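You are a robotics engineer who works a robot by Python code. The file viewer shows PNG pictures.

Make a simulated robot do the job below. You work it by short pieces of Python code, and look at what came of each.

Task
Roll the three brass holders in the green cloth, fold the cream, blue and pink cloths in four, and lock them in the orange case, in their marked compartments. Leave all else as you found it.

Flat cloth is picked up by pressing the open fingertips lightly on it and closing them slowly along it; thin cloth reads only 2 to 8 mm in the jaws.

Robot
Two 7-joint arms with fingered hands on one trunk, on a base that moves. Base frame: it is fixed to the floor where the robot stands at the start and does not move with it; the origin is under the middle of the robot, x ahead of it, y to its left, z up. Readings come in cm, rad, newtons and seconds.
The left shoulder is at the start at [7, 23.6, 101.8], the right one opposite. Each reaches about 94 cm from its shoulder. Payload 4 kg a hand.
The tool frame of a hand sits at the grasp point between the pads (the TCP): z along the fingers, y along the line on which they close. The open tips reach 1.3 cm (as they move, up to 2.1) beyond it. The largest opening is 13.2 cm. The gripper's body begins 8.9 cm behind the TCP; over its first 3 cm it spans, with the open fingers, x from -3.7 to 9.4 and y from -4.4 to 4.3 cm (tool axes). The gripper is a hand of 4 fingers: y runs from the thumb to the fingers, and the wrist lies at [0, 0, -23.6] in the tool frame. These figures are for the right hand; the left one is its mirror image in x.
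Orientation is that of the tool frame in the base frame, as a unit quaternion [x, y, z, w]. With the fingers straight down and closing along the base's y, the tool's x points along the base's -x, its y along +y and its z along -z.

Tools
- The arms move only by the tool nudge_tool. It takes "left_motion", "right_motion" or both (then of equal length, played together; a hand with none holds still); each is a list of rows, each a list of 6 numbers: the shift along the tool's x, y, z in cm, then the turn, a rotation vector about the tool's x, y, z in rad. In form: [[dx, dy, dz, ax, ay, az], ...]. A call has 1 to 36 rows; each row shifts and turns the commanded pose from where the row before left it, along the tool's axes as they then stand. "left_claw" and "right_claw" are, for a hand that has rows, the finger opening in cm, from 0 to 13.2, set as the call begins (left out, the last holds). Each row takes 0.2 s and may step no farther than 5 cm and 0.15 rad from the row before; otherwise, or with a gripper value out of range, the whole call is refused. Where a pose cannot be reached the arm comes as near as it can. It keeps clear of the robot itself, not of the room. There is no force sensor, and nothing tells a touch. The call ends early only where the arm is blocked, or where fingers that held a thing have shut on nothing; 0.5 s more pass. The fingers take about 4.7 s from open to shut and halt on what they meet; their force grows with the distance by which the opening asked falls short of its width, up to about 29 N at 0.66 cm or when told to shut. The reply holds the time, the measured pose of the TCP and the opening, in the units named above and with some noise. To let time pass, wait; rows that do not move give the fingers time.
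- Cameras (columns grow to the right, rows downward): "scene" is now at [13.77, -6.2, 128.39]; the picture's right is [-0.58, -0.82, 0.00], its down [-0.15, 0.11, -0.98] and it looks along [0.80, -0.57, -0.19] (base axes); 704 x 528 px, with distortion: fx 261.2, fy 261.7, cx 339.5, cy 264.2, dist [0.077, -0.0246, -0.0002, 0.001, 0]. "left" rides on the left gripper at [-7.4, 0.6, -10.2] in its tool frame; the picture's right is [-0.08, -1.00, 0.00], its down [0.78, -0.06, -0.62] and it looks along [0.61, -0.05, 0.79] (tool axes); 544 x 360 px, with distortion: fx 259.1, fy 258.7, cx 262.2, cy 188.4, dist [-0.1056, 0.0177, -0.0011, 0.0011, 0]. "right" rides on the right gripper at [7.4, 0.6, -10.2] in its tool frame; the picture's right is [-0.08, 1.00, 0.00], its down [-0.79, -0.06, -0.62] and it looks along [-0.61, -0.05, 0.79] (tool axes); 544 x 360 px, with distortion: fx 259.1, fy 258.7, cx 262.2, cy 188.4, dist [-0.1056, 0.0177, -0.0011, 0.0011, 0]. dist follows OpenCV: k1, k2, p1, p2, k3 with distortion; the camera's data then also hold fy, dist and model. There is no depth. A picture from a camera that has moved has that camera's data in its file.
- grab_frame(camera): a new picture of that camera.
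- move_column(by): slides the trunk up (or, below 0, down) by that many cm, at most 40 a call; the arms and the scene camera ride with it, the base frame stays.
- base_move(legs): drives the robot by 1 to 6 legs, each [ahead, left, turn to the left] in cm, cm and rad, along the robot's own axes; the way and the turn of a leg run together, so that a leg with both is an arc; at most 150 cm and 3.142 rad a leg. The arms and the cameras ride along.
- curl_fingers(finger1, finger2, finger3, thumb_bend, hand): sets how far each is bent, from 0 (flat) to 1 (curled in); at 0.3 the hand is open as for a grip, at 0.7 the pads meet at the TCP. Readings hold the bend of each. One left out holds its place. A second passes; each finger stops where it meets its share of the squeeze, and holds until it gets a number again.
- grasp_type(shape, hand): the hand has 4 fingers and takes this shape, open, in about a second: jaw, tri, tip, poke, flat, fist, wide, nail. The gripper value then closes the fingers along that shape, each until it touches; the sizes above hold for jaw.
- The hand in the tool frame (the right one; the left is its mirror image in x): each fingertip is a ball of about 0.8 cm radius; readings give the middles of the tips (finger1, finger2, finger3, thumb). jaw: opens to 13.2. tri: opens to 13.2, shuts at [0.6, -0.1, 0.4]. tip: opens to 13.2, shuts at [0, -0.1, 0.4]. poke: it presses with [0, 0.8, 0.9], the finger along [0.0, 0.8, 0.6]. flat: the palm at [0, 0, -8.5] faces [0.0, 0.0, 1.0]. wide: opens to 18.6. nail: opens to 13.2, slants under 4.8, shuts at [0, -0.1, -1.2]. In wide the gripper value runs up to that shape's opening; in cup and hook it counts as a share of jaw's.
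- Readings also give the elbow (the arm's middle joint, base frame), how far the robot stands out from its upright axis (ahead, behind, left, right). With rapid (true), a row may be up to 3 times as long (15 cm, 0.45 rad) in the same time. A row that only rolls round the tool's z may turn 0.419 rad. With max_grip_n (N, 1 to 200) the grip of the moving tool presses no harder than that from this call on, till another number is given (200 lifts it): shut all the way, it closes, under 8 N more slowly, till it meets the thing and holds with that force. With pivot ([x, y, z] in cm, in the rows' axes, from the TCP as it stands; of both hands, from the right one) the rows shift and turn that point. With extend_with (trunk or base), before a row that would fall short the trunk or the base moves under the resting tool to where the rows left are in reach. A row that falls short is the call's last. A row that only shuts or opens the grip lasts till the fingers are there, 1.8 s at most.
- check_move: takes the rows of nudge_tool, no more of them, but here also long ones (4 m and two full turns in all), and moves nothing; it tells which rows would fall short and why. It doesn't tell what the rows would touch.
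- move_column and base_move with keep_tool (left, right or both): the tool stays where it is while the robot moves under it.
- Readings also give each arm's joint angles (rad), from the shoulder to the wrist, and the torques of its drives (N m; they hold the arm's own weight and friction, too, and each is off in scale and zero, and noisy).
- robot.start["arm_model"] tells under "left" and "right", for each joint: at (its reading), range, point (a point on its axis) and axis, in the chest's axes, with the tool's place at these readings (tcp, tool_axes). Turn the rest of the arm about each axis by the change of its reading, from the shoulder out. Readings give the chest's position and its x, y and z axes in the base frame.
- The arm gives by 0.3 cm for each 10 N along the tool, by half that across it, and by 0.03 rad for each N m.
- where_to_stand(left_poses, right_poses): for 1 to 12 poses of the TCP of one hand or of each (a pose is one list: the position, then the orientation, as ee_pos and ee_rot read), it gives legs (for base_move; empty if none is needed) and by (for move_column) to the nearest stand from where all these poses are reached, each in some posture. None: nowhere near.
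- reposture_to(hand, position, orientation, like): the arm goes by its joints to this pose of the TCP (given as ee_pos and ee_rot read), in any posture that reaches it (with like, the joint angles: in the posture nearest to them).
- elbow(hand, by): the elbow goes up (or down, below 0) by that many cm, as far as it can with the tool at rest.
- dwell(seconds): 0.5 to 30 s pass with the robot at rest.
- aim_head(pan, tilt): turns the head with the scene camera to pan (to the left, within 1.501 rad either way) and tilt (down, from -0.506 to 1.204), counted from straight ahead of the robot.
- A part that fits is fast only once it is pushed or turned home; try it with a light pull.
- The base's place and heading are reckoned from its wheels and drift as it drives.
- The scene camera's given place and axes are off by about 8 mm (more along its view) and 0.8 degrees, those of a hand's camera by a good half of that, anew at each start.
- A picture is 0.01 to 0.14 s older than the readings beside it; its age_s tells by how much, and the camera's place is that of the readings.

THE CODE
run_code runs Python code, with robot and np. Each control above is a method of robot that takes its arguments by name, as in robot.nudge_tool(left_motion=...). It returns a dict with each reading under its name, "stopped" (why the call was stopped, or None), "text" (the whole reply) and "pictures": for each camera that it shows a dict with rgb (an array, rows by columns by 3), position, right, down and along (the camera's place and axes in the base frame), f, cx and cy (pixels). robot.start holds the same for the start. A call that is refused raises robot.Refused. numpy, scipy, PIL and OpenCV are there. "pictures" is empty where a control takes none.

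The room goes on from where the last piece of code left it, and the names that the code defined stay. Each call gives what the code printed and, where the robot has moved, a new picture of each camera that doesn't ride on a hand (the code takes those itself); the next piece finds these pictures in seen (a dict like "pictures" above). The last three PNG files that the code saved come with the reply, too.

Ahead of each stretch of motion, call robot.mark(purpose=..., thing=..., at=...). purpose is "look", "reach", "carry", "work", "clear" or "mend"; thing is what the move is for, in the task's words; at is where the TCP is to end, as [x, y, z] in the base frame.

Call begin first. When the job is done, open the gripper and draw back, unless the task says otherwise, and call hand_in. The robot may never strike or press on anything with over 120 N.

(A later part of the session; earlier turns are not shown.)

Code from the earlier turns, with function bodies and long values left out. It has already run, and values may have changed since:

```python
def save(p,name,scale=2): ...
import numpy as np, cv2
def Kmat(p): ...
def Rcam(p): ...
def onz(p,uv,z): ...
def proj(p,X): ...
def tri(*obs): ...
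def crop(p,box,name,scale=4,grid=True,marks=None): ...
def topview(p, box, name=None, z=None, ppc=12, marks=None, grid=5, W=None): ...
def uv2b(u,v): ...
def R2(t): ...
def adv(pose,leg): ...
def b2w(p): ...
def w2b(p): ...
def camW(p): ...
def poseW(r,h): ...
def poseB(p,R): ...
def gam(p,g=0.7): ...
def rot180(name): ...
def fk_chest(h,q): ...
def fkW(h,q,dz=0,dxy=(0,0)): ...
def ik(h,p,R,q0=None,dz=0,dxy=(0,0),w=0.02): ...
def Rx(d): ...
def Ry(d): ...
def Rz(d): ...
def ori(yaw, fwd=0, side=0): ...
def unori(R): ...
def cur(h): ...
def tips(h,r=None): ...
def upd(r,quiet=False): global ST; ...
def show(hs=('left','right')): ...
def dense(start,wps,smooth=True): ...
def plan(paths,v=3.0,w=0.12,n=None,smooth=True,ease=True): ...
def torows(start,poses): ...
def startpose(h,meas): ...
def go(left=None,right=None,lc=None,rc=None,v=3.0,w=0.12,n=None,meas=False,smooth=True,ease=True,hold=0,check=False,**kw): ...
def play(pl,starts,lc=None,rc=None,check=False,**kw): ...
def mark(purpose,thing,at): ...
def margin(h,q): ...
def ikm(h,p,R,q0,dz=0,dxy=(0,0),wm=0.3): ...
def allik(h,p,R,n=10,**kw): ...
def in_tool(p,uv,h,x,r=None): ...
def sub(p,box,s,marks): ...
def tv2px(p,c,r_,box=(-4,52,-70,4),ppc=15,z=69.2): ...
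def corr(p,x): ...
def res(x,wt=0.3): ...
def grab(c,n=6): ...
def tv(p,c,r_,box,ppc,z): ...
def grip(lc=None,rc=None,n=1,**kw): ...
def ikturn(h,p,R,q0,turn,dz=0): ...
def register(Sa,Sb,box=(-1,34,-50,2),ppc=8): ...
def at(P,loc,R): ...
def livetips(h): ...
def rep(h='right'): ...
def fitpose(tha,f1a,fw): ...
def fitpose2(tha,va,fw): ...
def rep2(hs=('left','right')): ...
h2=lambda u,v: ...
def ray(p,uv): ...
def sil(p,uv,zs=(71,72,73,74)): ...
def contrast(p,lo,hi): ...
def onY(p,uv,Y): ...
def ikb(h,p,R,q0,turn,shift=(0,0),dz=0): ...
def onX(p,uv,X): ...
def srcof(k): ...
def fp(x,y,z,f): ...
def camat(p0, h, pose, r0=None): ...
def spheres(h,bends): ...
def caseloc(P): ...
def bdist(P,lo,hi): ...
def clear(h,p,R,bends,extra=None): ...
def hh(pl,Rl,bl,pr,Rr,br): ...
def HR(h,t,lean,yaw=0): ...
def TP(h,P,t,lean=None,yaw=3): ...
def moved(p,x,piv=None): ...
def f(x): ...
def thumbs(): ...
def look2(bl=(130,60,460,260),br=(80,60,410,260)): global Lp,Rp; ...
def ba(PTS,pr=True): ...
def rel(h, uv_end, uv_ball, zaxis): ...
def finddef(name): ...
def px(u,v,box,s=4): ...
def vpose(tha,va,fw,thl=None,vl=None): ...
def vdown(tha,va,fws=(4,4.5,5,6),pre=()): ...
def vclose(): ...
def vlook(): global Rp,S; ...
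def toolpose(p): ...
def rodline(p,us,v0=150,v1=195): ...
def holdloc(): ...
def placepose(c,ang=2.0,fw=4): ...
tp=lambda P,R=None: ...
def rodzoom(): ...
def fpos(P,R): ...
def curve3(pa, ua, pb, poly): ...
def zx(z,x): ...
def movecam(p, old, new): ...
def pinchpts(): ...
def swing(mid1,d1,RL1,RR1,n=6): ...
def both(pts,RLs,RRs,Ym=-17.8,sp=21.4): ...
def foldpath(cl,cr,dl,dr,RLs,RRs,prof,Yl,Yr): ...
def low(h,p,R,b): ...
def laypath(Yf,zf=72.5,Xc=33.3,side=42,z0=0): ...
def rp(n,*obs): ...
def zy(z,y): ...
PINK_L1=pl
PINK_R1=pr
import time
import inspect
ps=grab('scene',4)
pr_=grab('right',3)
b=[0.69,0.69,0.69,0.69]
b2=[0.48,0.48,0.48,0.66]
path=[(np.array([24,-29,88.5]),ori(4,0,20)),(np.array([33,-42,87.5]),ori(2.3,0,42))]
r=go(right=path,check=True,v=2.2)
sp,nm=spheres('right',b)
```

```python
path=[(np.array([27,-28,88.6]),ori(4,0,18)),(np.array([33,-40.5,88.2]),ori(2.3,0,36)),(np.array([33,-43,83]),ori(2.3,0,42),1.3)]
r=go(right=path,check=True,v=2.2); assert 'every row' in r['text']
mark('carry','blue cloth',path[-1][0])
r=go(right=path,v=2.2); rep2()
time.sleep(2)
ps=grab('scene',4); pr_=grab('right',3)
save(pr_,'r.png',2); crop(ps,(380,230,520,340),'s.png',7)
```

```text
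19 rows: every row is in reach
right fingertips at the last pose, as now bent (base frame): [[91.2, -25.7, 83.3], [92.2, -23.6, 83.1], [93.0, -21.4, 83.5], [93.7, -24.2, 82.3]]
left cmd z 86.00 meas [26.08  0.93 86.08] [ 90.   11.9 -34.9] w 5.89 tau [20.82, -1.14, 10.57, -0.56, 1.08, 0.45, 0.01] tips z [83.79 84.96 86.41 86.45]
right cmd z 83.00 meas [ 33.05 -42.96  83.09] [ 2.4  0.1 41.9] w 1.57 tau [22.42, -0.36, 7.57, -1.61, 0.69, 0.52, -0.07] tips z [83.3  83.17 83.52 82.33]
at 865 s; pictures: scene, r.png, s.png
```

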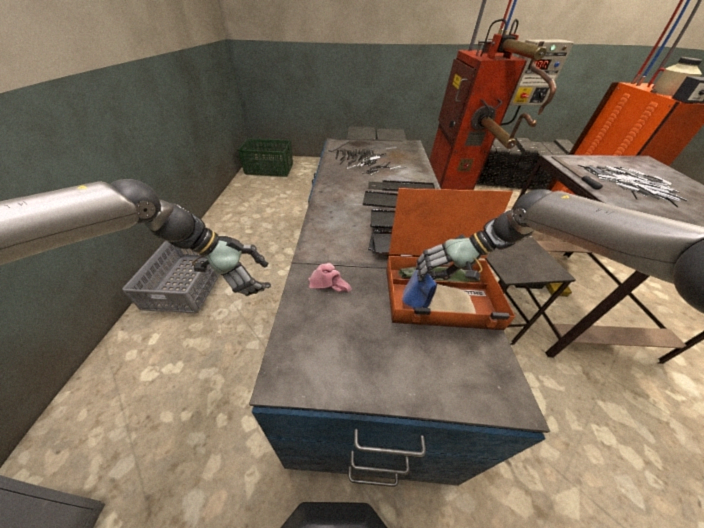

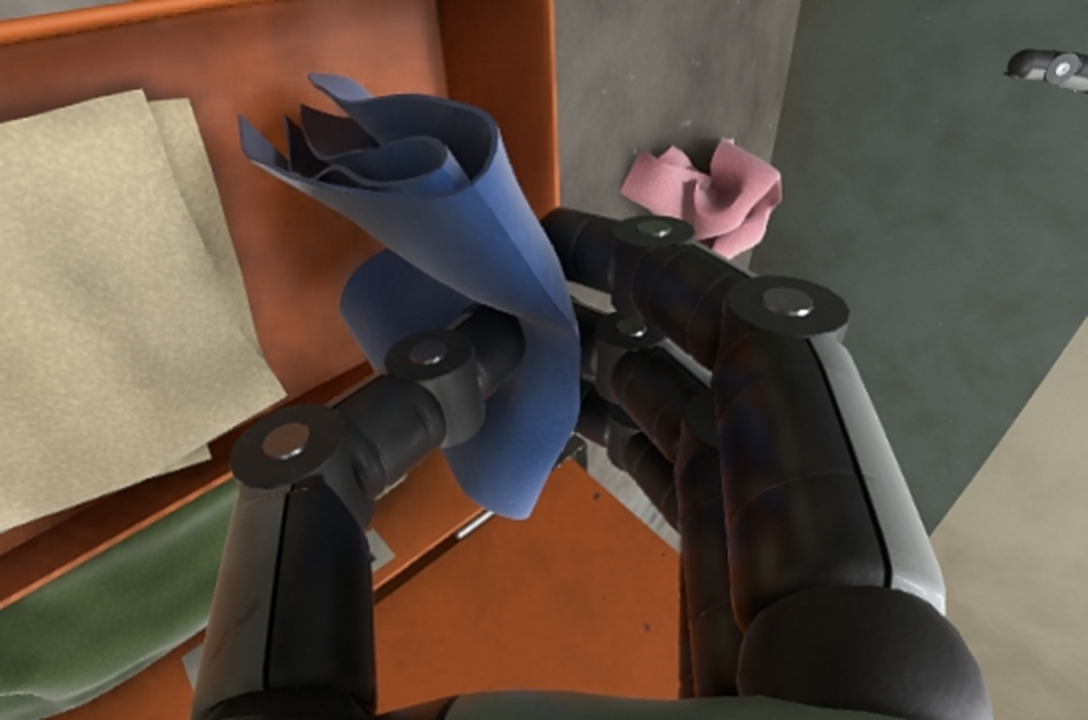

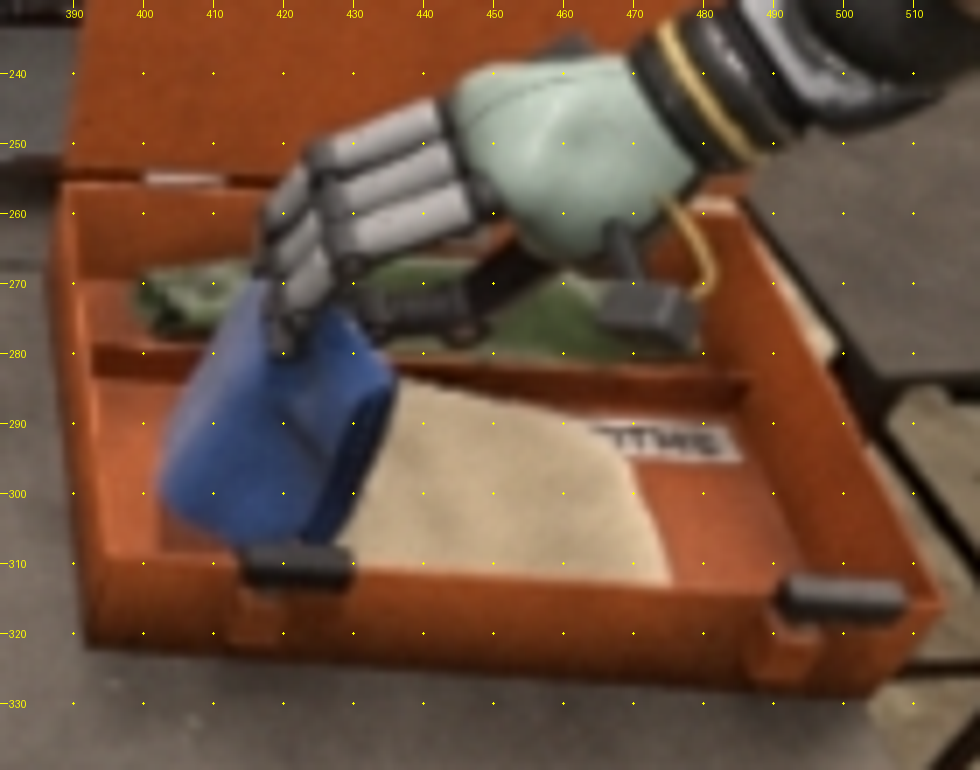

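```python
for uv in [(120,58),(143,58),(151,53),(155,38),(171,150),(185,135)]:
    print(uv,[np.round(onz(pr_,uv,z),1) for z in (73.5,74.5)])
for uv in [(402,300),(410,306),(424,306),(436,284)]:
    print(uv,[np.round(onz(ps,uv,z),1) for z in (73.5,74.5)])
pl_=grab('left',3); crop(pl_,(190,140,340,250),'l.png',7)
```

```text
(120, 58) [array([ 28.5, -45.5,  73.5]), array([ 28.3, -45.7,  74.5])]
(143, 58) [array([ 28.7, -44.1,  73.5]), array([ 28.6, -44.5,  74.5])]
(151, 53) [array([ 28.6, -43.6,  73.5]), array([ 28.4, -43.9,  74.5])]
(155, 38) [array([ 27.8, -43.1,  73.5]), array([ 27.7, -43.5,  74.5])]
(171, 150) [array([ 35.4, -43.9,  73.5]), array([ 34.8, -44.3,  74.5])]
(185, 135) [array([ 34.6, -42.5,  73.5]), array([ 34.1, -43. ,  74.5])]
(402, 300) [array([ 30.8, -38.6,  73.5]), array([ 30. , -38.4,  74.5])]
(410, 306) [array([ 28.8, -40.7,  73.5]), array([ 28. , -40.5,  74.5])]
(424, 306) [array([ 29.2, -44.9,  73.5]), array([ 28.4, -44.5,  74.5])]
(436, 284) [array([ 38.5, -50.1,  73.5]), array([ 37.5, -49.6,  74.5])]
at 865 s; pictures: l.png
```

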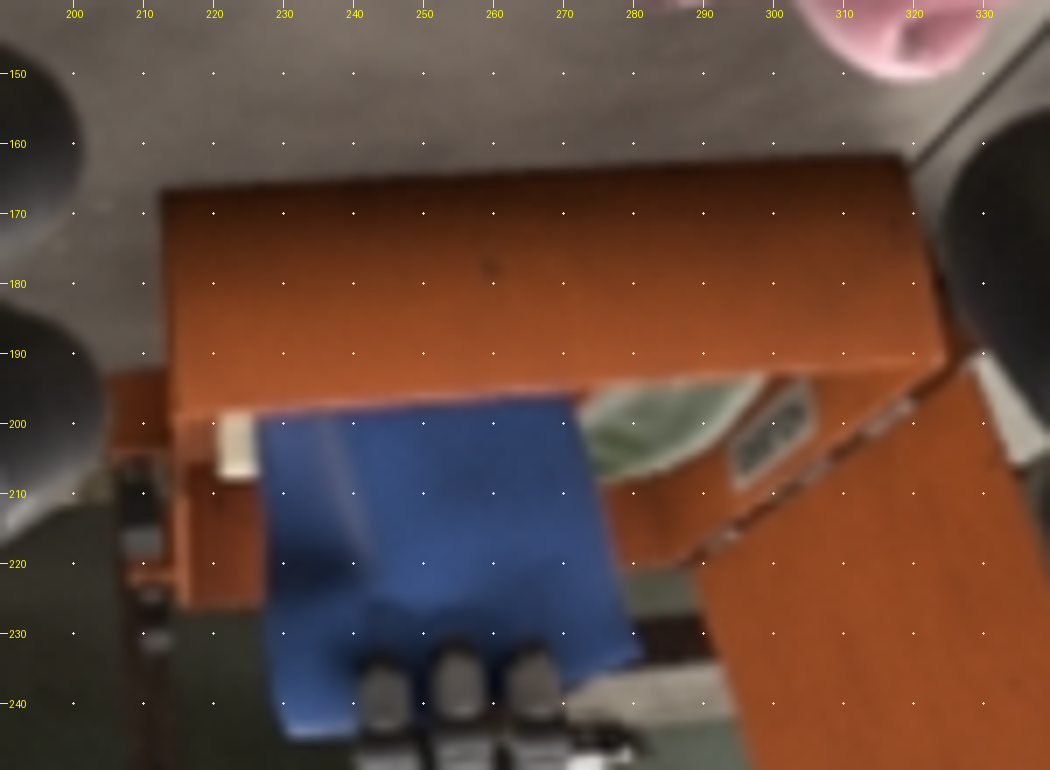

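```python
path=[(np.array([33,-39.9,80.9]),ori(2.3,0,16))]
print(clear('right',path[0][0],path[0][1],b))
r=go(right=path,check=True,v=0.7,w=0.07); assert 'every row' in r['text']
mark('carry','blue cloth',path[-1][0])
r=go(right=path,v=0.7,w=0.07); rep2()
time.sleep(2)
ps=grab('scene',4); pr_=grab('right',3)
save(pr_,'r.png',2); crop(ps,(380,230,520,340),'s.png',7)
```

```text
{'div': (8.3, 'f3.2'), 'back': (11.5, 'f3.2'), 'lw': (4.2, 'f1.2'), 'rw': (22.4, 'f4.0'), 'front': (6.0, 'f1.2'), 'lid': (12.1, 'block')}
8 rows: every row is in reach
right fingertips at the last pose, as now bent (base frame): [[88.4, -24.4, 80.7], [89.4, -22.3, 80.5], [90.1, -20.1, 80.8], [91.1, -23.0, 80.5]]
left cmd z 86.00 meas [26.1   1.   86.04] [ 90.   11.9 -34.9] w 5.89 tau [21.27, -0.38, 10.59, -1.09, 1.22, 0.47, 0.0] tips z [83.75 84.92 86.37 86.41]
right cmd z 80.90 meas [ 33.06 -39.84  80.96] [ 2.3  0.1 15.8] w 1.57 tau [24.4, -1.33, 6.9, -2.85, 0.34, 0.14, -0.06] tips z [80.64 80.53 80.81 80.48]
at 868 s; pictures: scene, r.png, s.png
```

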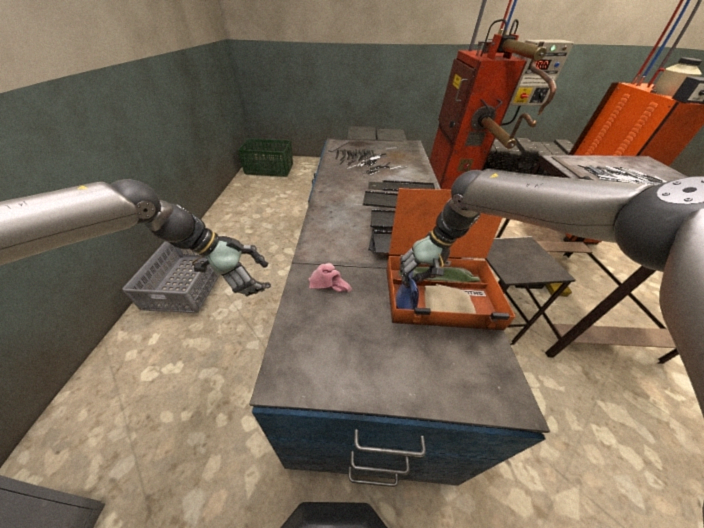

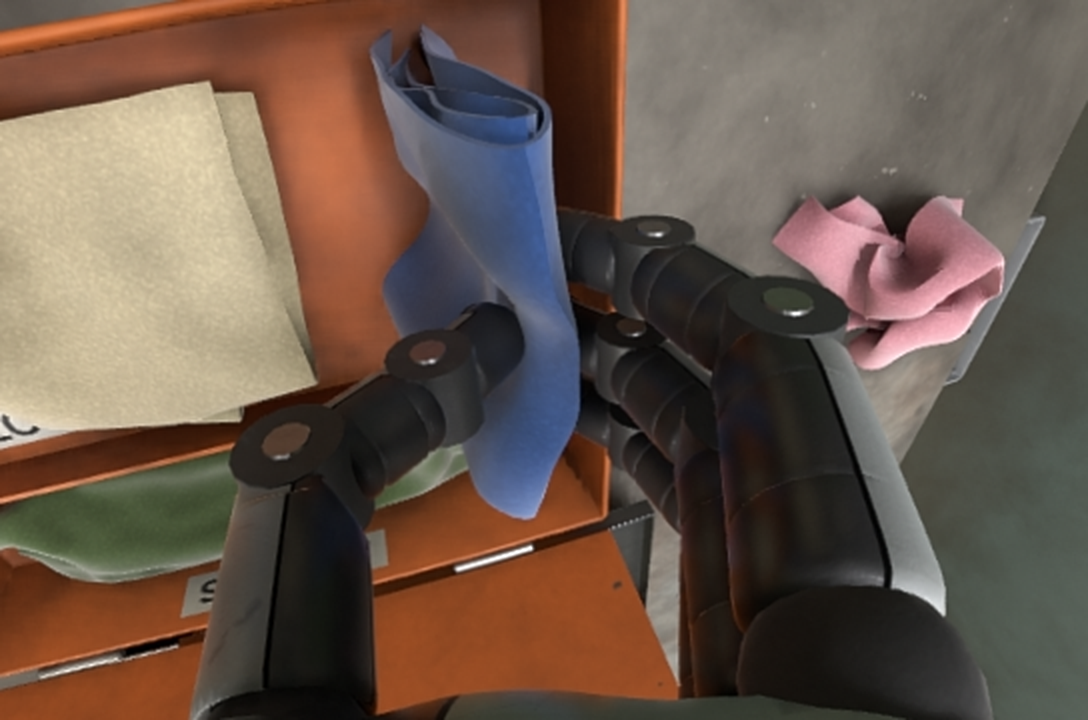

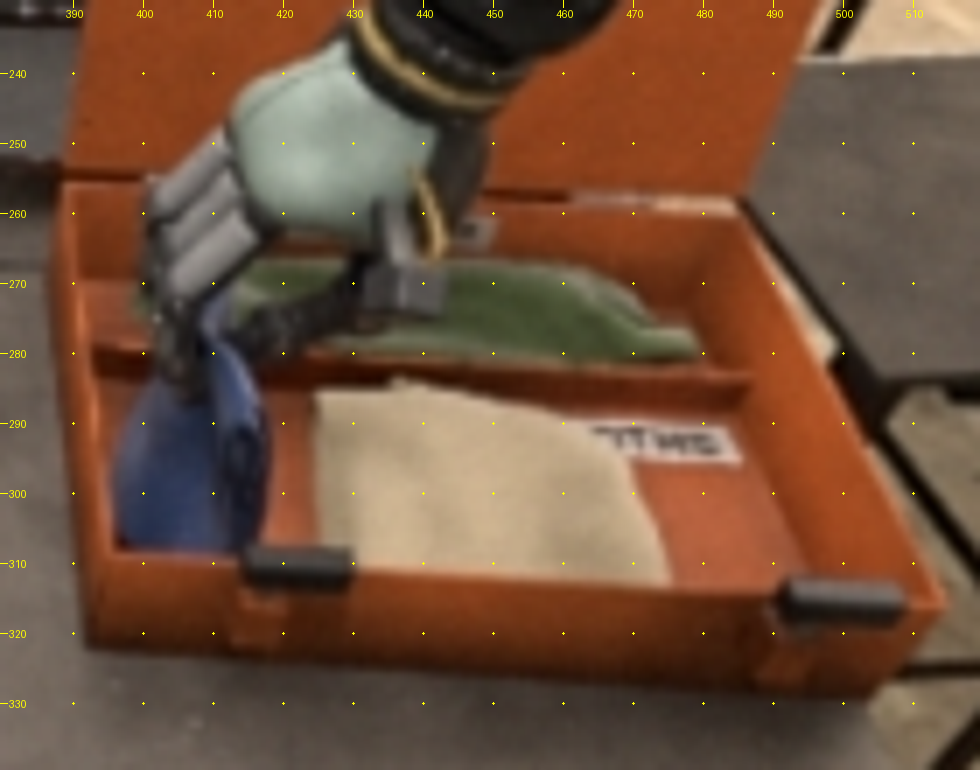

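```python
for uv in [(190,17),(211,14),(193,145)]:
    print(uv,[np.round(onz(pr_,uv,z),1) for z in (71.5,72.5)])
path=[(np.array([33,-40.7,79.6]),ori(2.3,0,17),0.7),(np.array([33,-43.6,78.9]),ori(2.3,0,22),0.9),(np.array([33,-46.4,77.3]),ori(2.3,0,28),0.9),(np.array([33.1,-48.7,75.3]),ori(2.3,0,34),0.9),(np.array([33.2,-50.3,73.9]),ori(2.3,0,38),0.7)]
r=go(right=path,check=True,w=0.07); assert 'every row' in r['text']
mark('carry','blue cloth',path[-1][0])
r=go(right=path,w=0.07); rep2()
time.sleep(1.5)
ps=grab('scene',4); pr_=grab('right',3)
save(pr_,'r.png',2); crop(ps,(380,230,520,340),'s.png',7)
```

```text
(190, 17) [array([ 26.9, -41.8,  71.5]), array([ 26.8, -41.8,  72.5])]
(211, 14) [array([ 26.8, -40.4,  71.5]), array([ 26.7, -40.5,  72.5])]
(193, 145) [array([ 35.9, -43.2,  71.5]), array([ 35.4, -43.2,  72.5])]
17 rows: every row is in reach
right fingertips at the last pose, as now bent (base frame): [[98.0, -28.4, 74.1], [98.9, -26.3, 74.0], [99.7, -24.2, 74.3], [100.5, -26.9, 73.3]]
left cmd z 86.00 meas [26.09  0.93 86.07] [ 90.   11.9 -34.9] w 5.89 tau [20.93, -0.86, 9.9, -1.01, 1.18, 0.39, 0.05] tips z [83.78 84.95 86.4  86.44]
right cmd z 73.90 meas [ 33.3  -50.27  73.99] [ 2.4 -0.1 37.4] w 1.57 tau [23.78, 1.22, 4.52, -3.28, 0.43, 0.5, -0.19] tips z [74.12 73.98 74.32 73.27]
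at 871 s; pictures: scene, r.png, s.png
```

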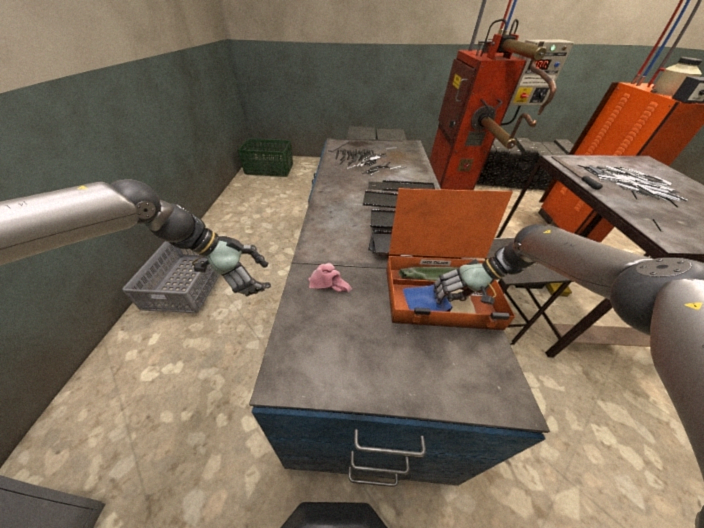

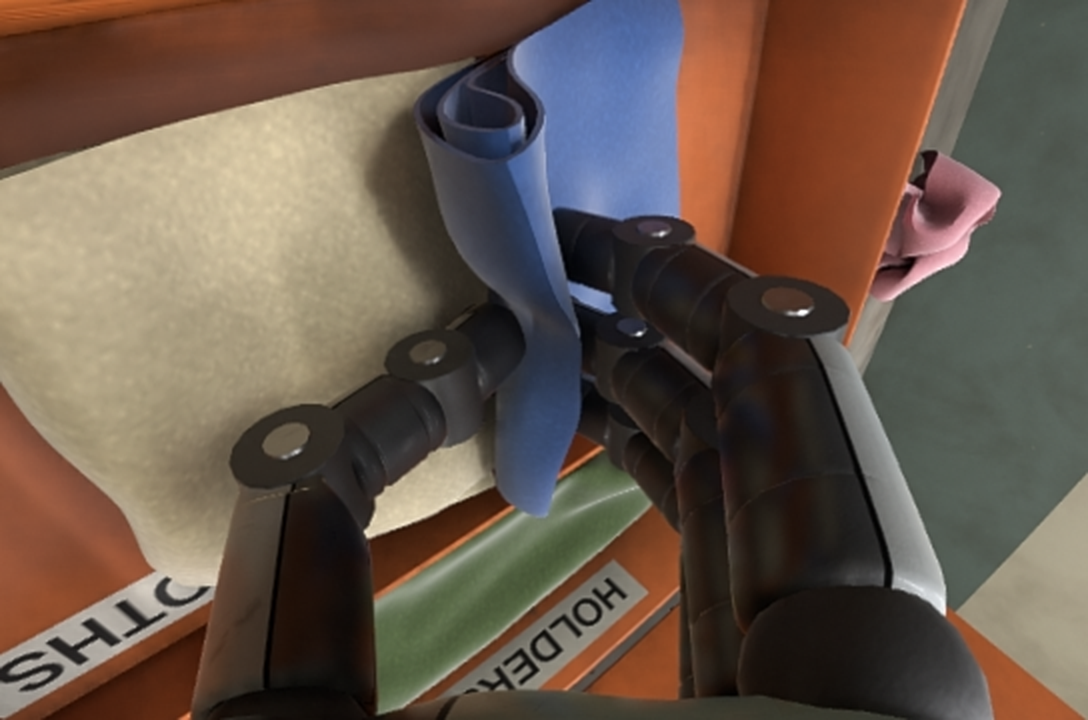

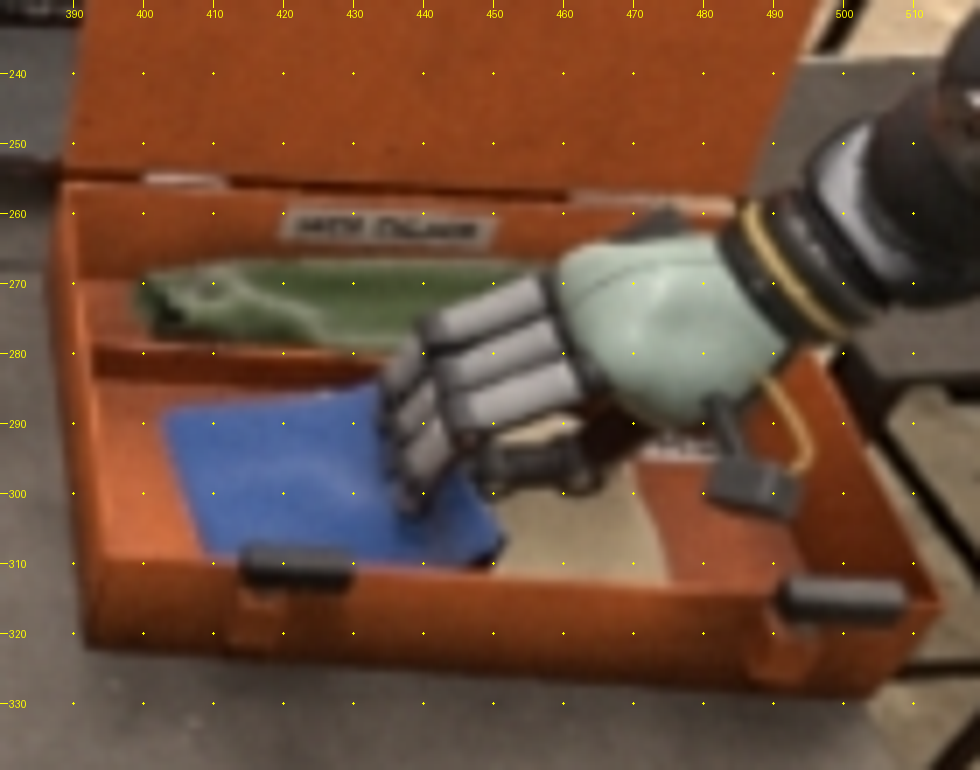

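```python
p0=np.array([33.2,-50.3,73.9])
path=[(p0+[0,-1.8,0.0],ori(2.3,0,35),0.7),(p0+[0.1,-3.6,0.4],ori(2.3,0,31),0.8),(p0+[0.1,-4.8,2.6],ori(2.3,0,26),1.2),(p0+[-0.5,-4.4,7],ori(2.3,0,18),1.8),(np.array([30,-50,86]),ori(2.3,0,8),2)]
for p,R,_ in path: print(low('right',p,R,b2),clear('right',p,R,b2))
r=go(right=path,check=True,w=0.1); assert 'every row' in r['text']
```

```text
(71.99, 'f4.2') {'div': (5.2, 'f3.2'), 'back': (10.7, 'block'), 'lw': (11.3, 'f1.2'), 'rw': (6.1, 'palm'), 'front': (4.3, 'f1.2'), 'lid': (9.0, 'f1.2')}
(72.45, 'f4.2') {'div': (5.2, 'f3.2'), 'back': (11.1, 'f3.2'), 'lw': (12.9, 'f1.2'), 'rw': (5.7, 'palm'), 'front': (4.4, 'f1.2'), 'lid': (9.0, 'f4.0')}
(74.75, 'f4.2') {'div': (6.4, 'f3.2'), 'back': (11.3, 'f3.2'), 'lw': (14.1, 'f1.2'), 'rw': (5.4, 'f4.0'), 'front': (4.5, 'f1.2'), 'lid': (9.0, 'f4.2')}
(79.31, 'f4.2') {'div': (9.7, 'f3.2'), 'back': (12.8, 'f3.2'), 'lw': (14.3, 'f1.2'), 'rw': (8.8, 'f4.0'), 'front': (6.1, 'f1.2'), 'lid': (12.9, 'block')}
(84.63, 'f4.2') {'div': (14.7, 'f3.2'), 'back': (17.0, 'f3.2'), 'lw': (12.5, 'f1.2'), 'rw': (16.4, 'f4.1'), 'front': (8.8, 'f1.2'), 'lid': (16.6, 'block')}
15 rows: every row is in reach
right fingertips at the last pose, as now bent (base frame): [[96.4, -31.3, 85.6], [97.4, -29.2, 85.5], [98.1, -27.0, 85.8], [99.2, -29.9, 85.8]]
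at 871 s; pictures: scene
```

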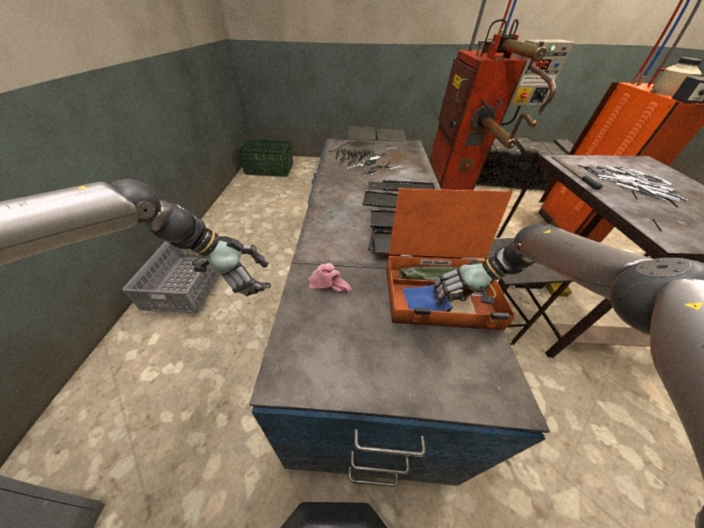

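```python
mark('clear','blue cloth',path[-1][0])
r=robot.curl_fingers(finger1=0.48,finger2=0.48,finger3=0.48,thumb_bend=0.66,hand='right'); upd(r)
r=go(right=path,w=0.1); rep2()
time.sleep(1.0)
ps=grab('scene',4); pr_=grab('right',3)
save(pr_,'r.png',2); crop(ps,(380,230,520,340),'s.png',7)
```

```text
left cmd z 86.00 meas [26.09  0.94 86.04] [ 90.   11.9 -34.9] w 5.89 tau [21.06, -1.48, 10.19, -1.28, 1.16, 0.35, 0.07] tips z [83.75 84.92 86.37 86.41]
right cmd z 86.00 meas [ 29.98 -49.91  86.09] [2.3 0.2 7.5] w 4.86 tau [22.22, -2.49, 7.26, -2.87, 0.13, 0.21, -0.15] tips z [86.07 86.16 86.25 85.55]
at 876 s; pictures: scene, r.png, s.png
```

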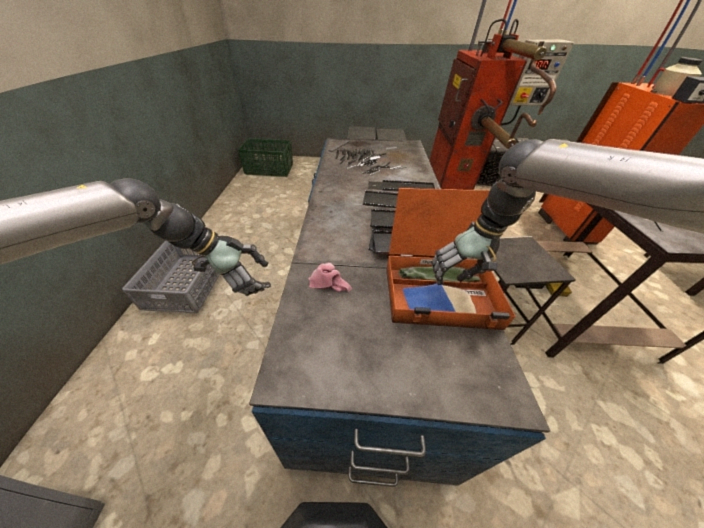

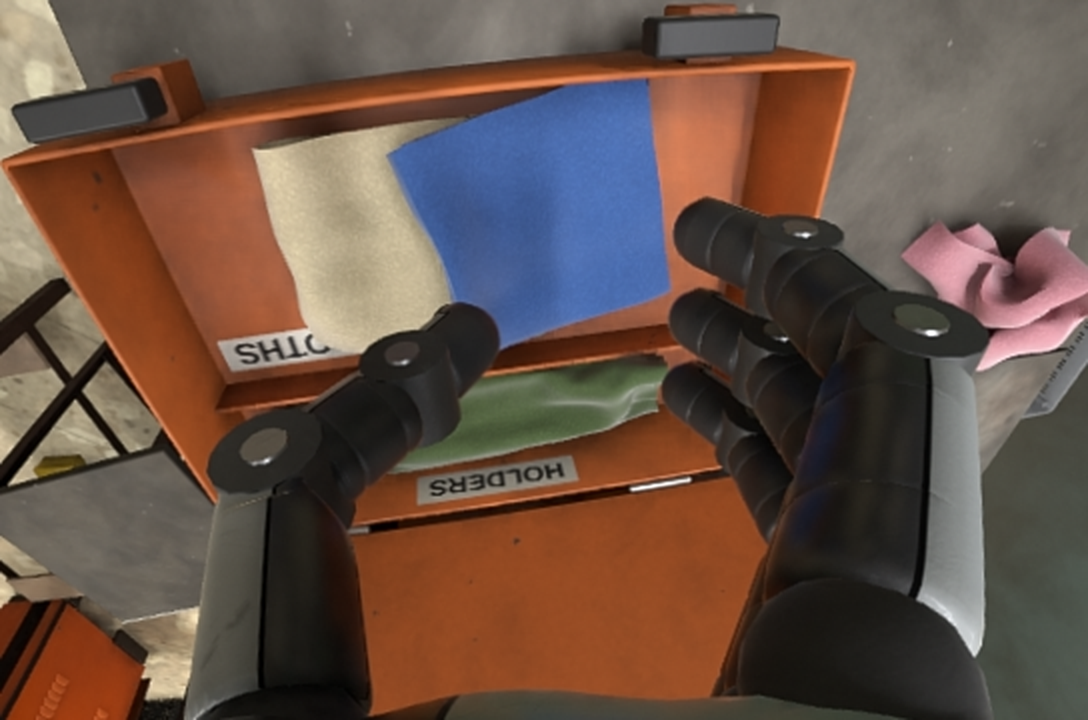

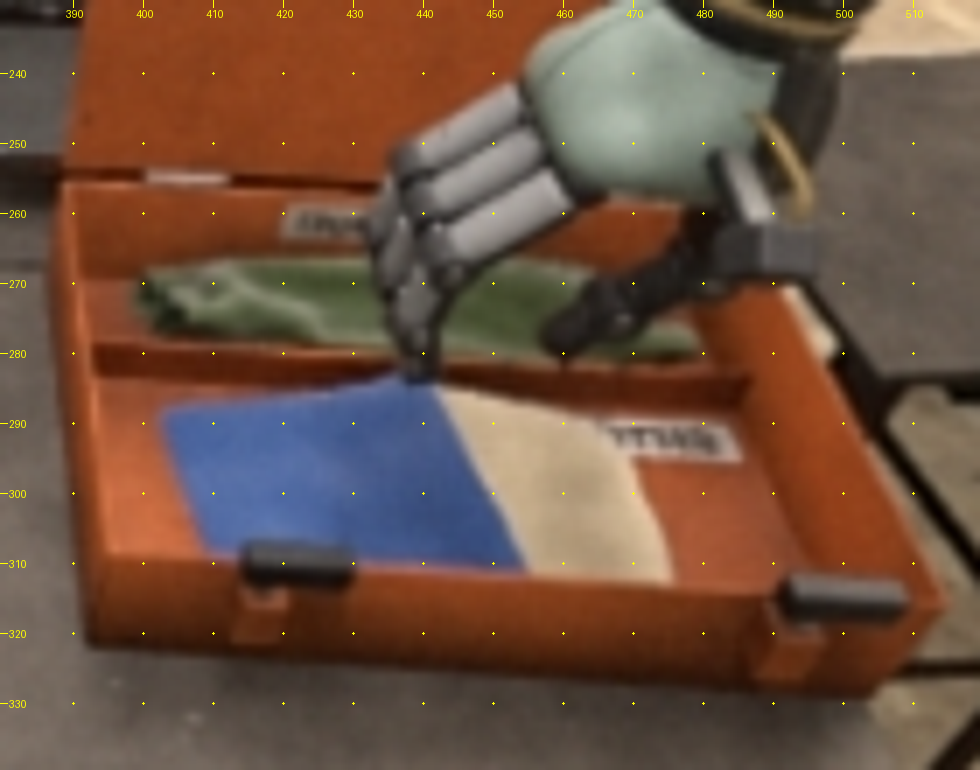

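```python
BTN_R1=pr_
ps=grab('scene',8); pl_=grab('left',8); pr_=grab('right',8)
PK_S,PK_L,PK_R=ps,pl_,pr_
crop(pl_,(270,55,385,165),'l.png',9)
crop(pr_,(440,95,544,195),'r.png',9)
crop(ps,(300,255,360,300),'s.png',16)
```

```text
at 876 s; pictures: l.png, r.png, s.png
```

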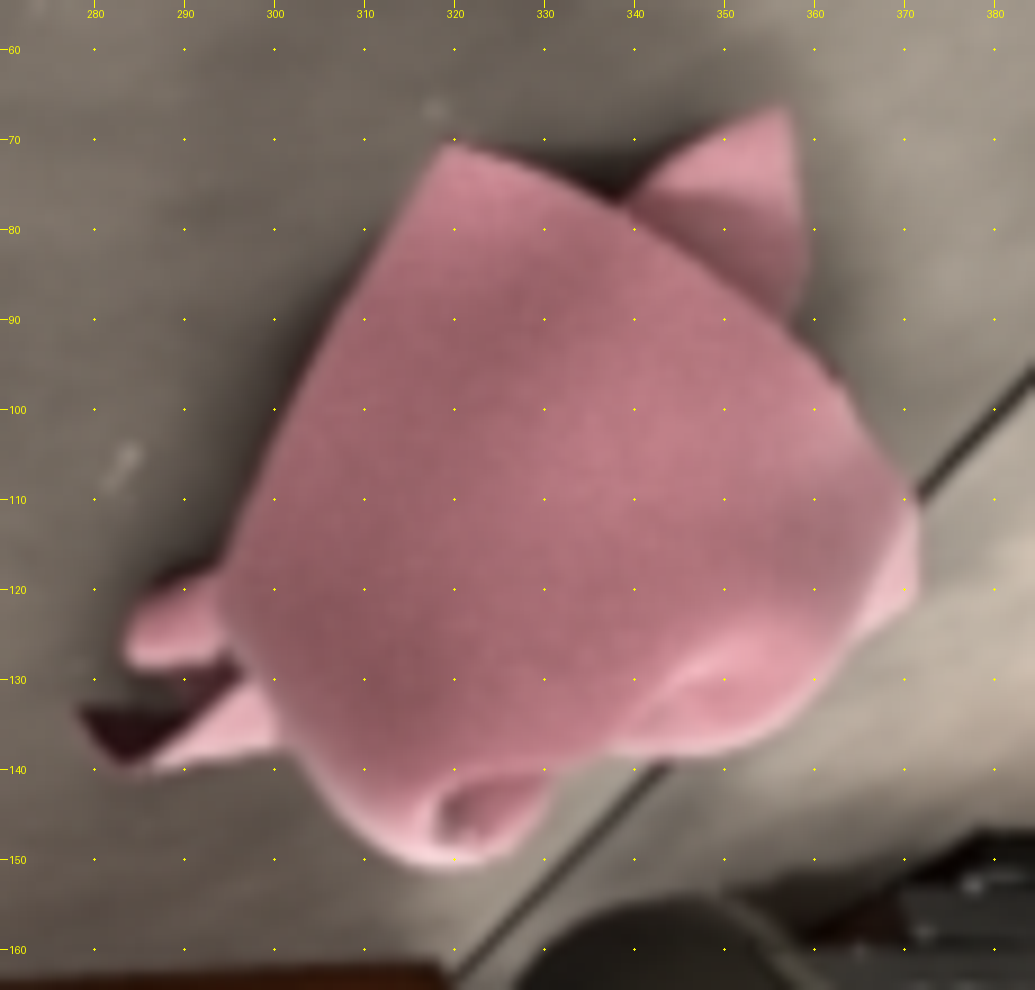

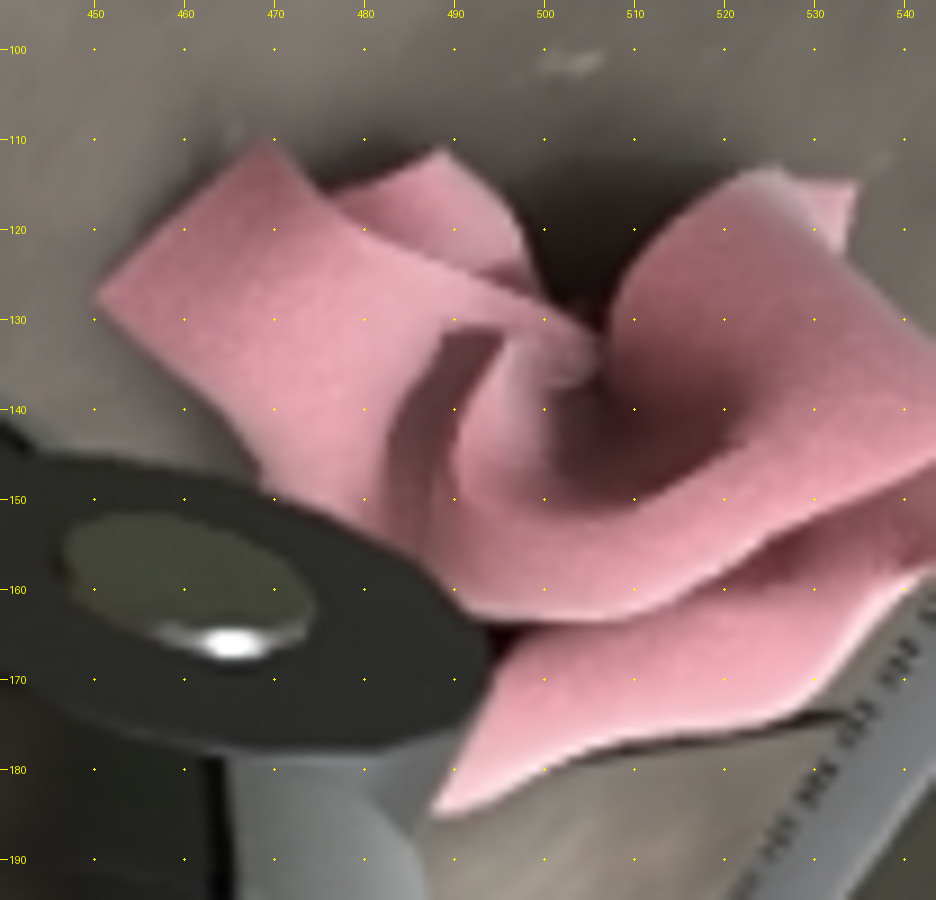

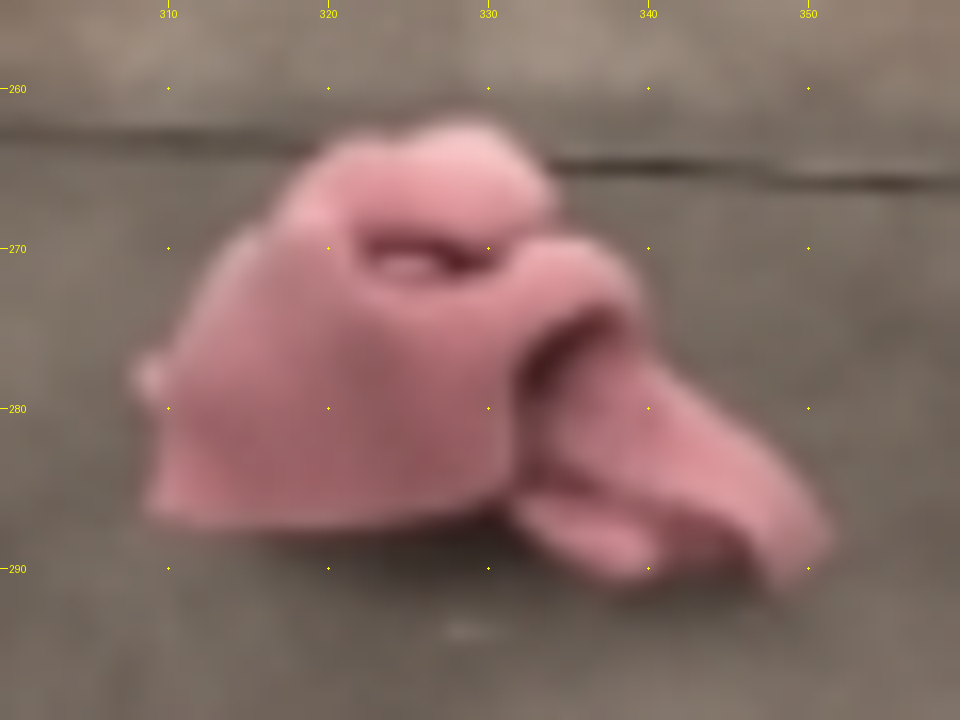

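```python
print('A',tri((pl_,(318.7,70.5)),(ps,(309,286.5)),(pr_,(534.8,114.8))))
print('A2',tri((pl_,(318.7,70.5)),(pr_,(534.8,114.8))))
print('B',tri((pl_,(357,66)),(ps,(308,278))))
print('C',tri((pl_,(278,133)),(ps,(348,291.5)),(pr_,(469,109.5))))
print('C2',tri((pl_,(283,140)),(ps,(351.5,288)),(pr_,(450,127.5))))
print('D',tri((pl_,(283.5,127)),(ps,(339,290.5)),(pr_,(488.5,111))))
print('E',tri((pl_,(294,119)),(ps,(331,285.5)),(pr_,(524,113))))
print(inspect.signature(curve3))
nearhem=[(318.7,70.5),(313,80),(307,90),(302,100),(298,110),(294,119)]
for uv in [(312,287),(316,287.3),(320,287.3),(325,287),(330,285.8)]:
    print(uv,curve3(ps,uv,pl_,nearhem))
farhem=[(318.7,70.5),(329,73.5),(339,77.5),(349,84),(357,91),(363,98)]
for uv in [(309.5,283),(310,280),(311,276),(313,271.5)]:
    print(uv,curve3(ps,uv,pl_,farhem))
```

```text
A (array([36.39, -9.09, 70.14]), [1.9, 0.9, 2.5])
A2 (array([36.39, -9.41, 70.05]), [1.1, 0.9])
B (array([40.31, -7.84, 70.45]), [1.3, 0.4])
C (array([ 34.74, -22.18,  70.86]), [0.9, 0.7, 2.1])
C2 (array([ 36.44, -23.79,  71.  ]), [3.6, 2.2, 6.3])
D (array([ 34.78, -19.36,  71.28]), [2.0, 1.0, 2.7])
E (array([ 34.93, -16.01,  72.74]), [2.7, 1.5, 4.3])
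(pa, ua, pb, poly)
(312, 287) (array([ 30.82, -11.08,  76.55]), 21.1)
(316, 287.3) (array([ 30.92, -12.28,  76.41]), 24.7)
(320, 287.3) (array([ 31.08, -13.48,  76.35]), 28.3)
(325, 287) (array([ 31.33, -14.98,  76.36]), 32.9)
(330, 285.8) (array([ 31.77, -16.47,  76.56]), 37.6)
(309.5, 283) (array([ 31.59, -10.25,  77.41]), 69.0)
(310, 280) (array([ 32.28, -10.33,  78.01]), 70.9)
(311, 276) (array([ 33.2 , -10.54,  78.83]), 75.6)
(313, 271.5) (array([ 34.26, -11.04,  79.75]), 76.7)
at 876 s; pictures: none, as the robot has not moved
```

```python
def curve4(pa,ua,pb,poly,zs=np.arange(69.5,80,0.05)):
    poly=np.array(poly,float); best=None
    for z in zs:
        P=onz(pa,ua,z); q=np.array(proj(pb,P)).ravel()[:2]
        d=1e9
        for a,b_ in zip(poly[:-1],poly[1:]):
            t=np.clip((q-a)@(b_-a)/((b_-a)@(b_-a)),0,1); d=min(d,np.linalg.norm(q-a-t*(b_-a)))
        if best is None or d<best[1]: best=(np.round(P,2),round(d,2))
    return best
for uv in [(309,286.5),(312,287),(316,287.3),(320,287.3),(325,287),(330,285.8)]:
    print(uv,curve4(ps,uv,pl_,nearhem))
for uv in [(309.5,283),(310,280),(311,276),(313,271.5)]:
    print(uv,curve4(ps,uv,pl_,farhem))
print(pl_['position'] if 'position' in pl_ else pl_.keys())
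crop(PINK_L1,(0,0,544,360),'l.png',2); crop(PINK_R1,(0,0,544,360),'r.png',2)
```

```text
(309, 286.5) (array([36.14, -8.87, 70.6 ]), np.float64(0.26))
(312, 287) (array([36.66, -9.75, 69.85]), np.float64(0.02))
(316, 287.3) (array([ 36.39, -11.17,  70.15]), np.float64(0.02))
(320, 287.3) (array([ 35.81, -12.63,  70.95]), np.float64(0.01))
(325, 287) (array([ 35.56, -14.34,  71.55]), np.float64(0.04))
(330, 285.8) (array([ 35.34, -16.03,  72.55]), np.float64(1.68))
(309.5, 283) (array([37.35, -8.87, 71.  ]), np.float64(0.21))
(310, 280) (array([38.36, -8.9 , 71.4 ]), np.float64(0.23))
(311, 276) (array([39.63, -9.08, 72.05]), np.float64(0.09))
(313, 271.5) (array([40.99, -9.6 , 72.9 ]), np.float64(0.23))
[23.42 12.22 90.19]
at 876 s; pictures: l.png, r.png
```

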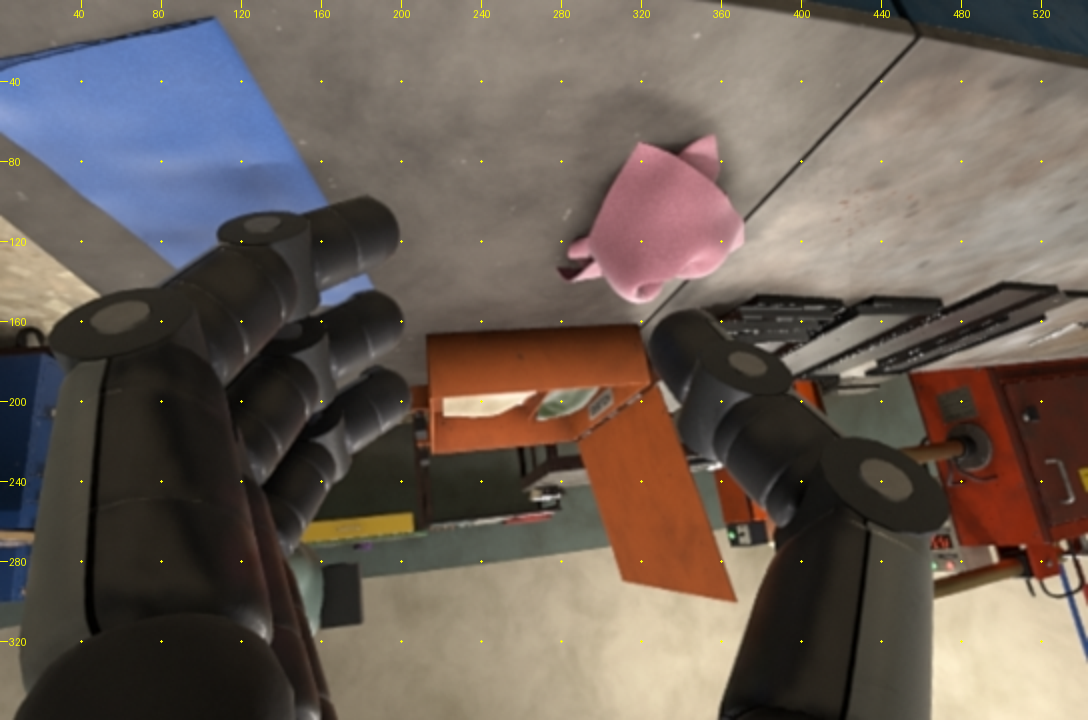

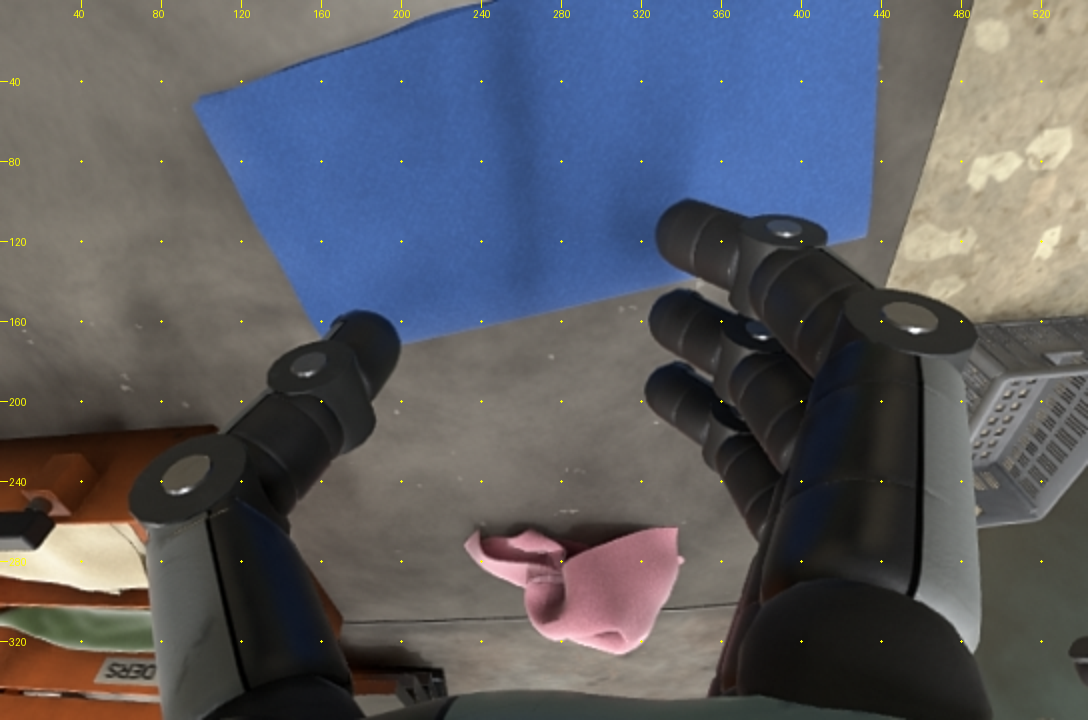

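```python
crop(PINK_R1,(225,250,350,335),'r.png',9)
nh=[(337.5,264),(325,263.5),(315,265),(305,268),(295,273),(285,279)]
print(tri((PINK_R1,(338,264)),(PK_L,(318.7,70.5)),(PK_R,(534.8,114.8))))
for uv in nh: print(uv,curve4(PINK_R1,uv,PK_L,nearhem))
```

```text
(array([36.36, -9.13, 70.14]), [2.1, 1.7, 2.3])
(337.5, 264) (array([36.19, -8.98, 70.35]), np.float64(1.34))
(325, 263.5) (array([ 36.64, -10.5 ,  69.85]), np.float64(0.09))
(315, 265) (array([ 36.28, -11.91,  70.25]), np.float64(0.01))
(305, 268) (array([ 35.82, -13.32,  70.95]), np.float64(0.02))
(295, 273) (array([ 35.39, -14.69,  71.9 ]), np.float64(0.01))
(285, 279) (array([ 35.3 , -15.99,  72.75]), np.float64(2.63))
at 876 s; pictures: r.png
```

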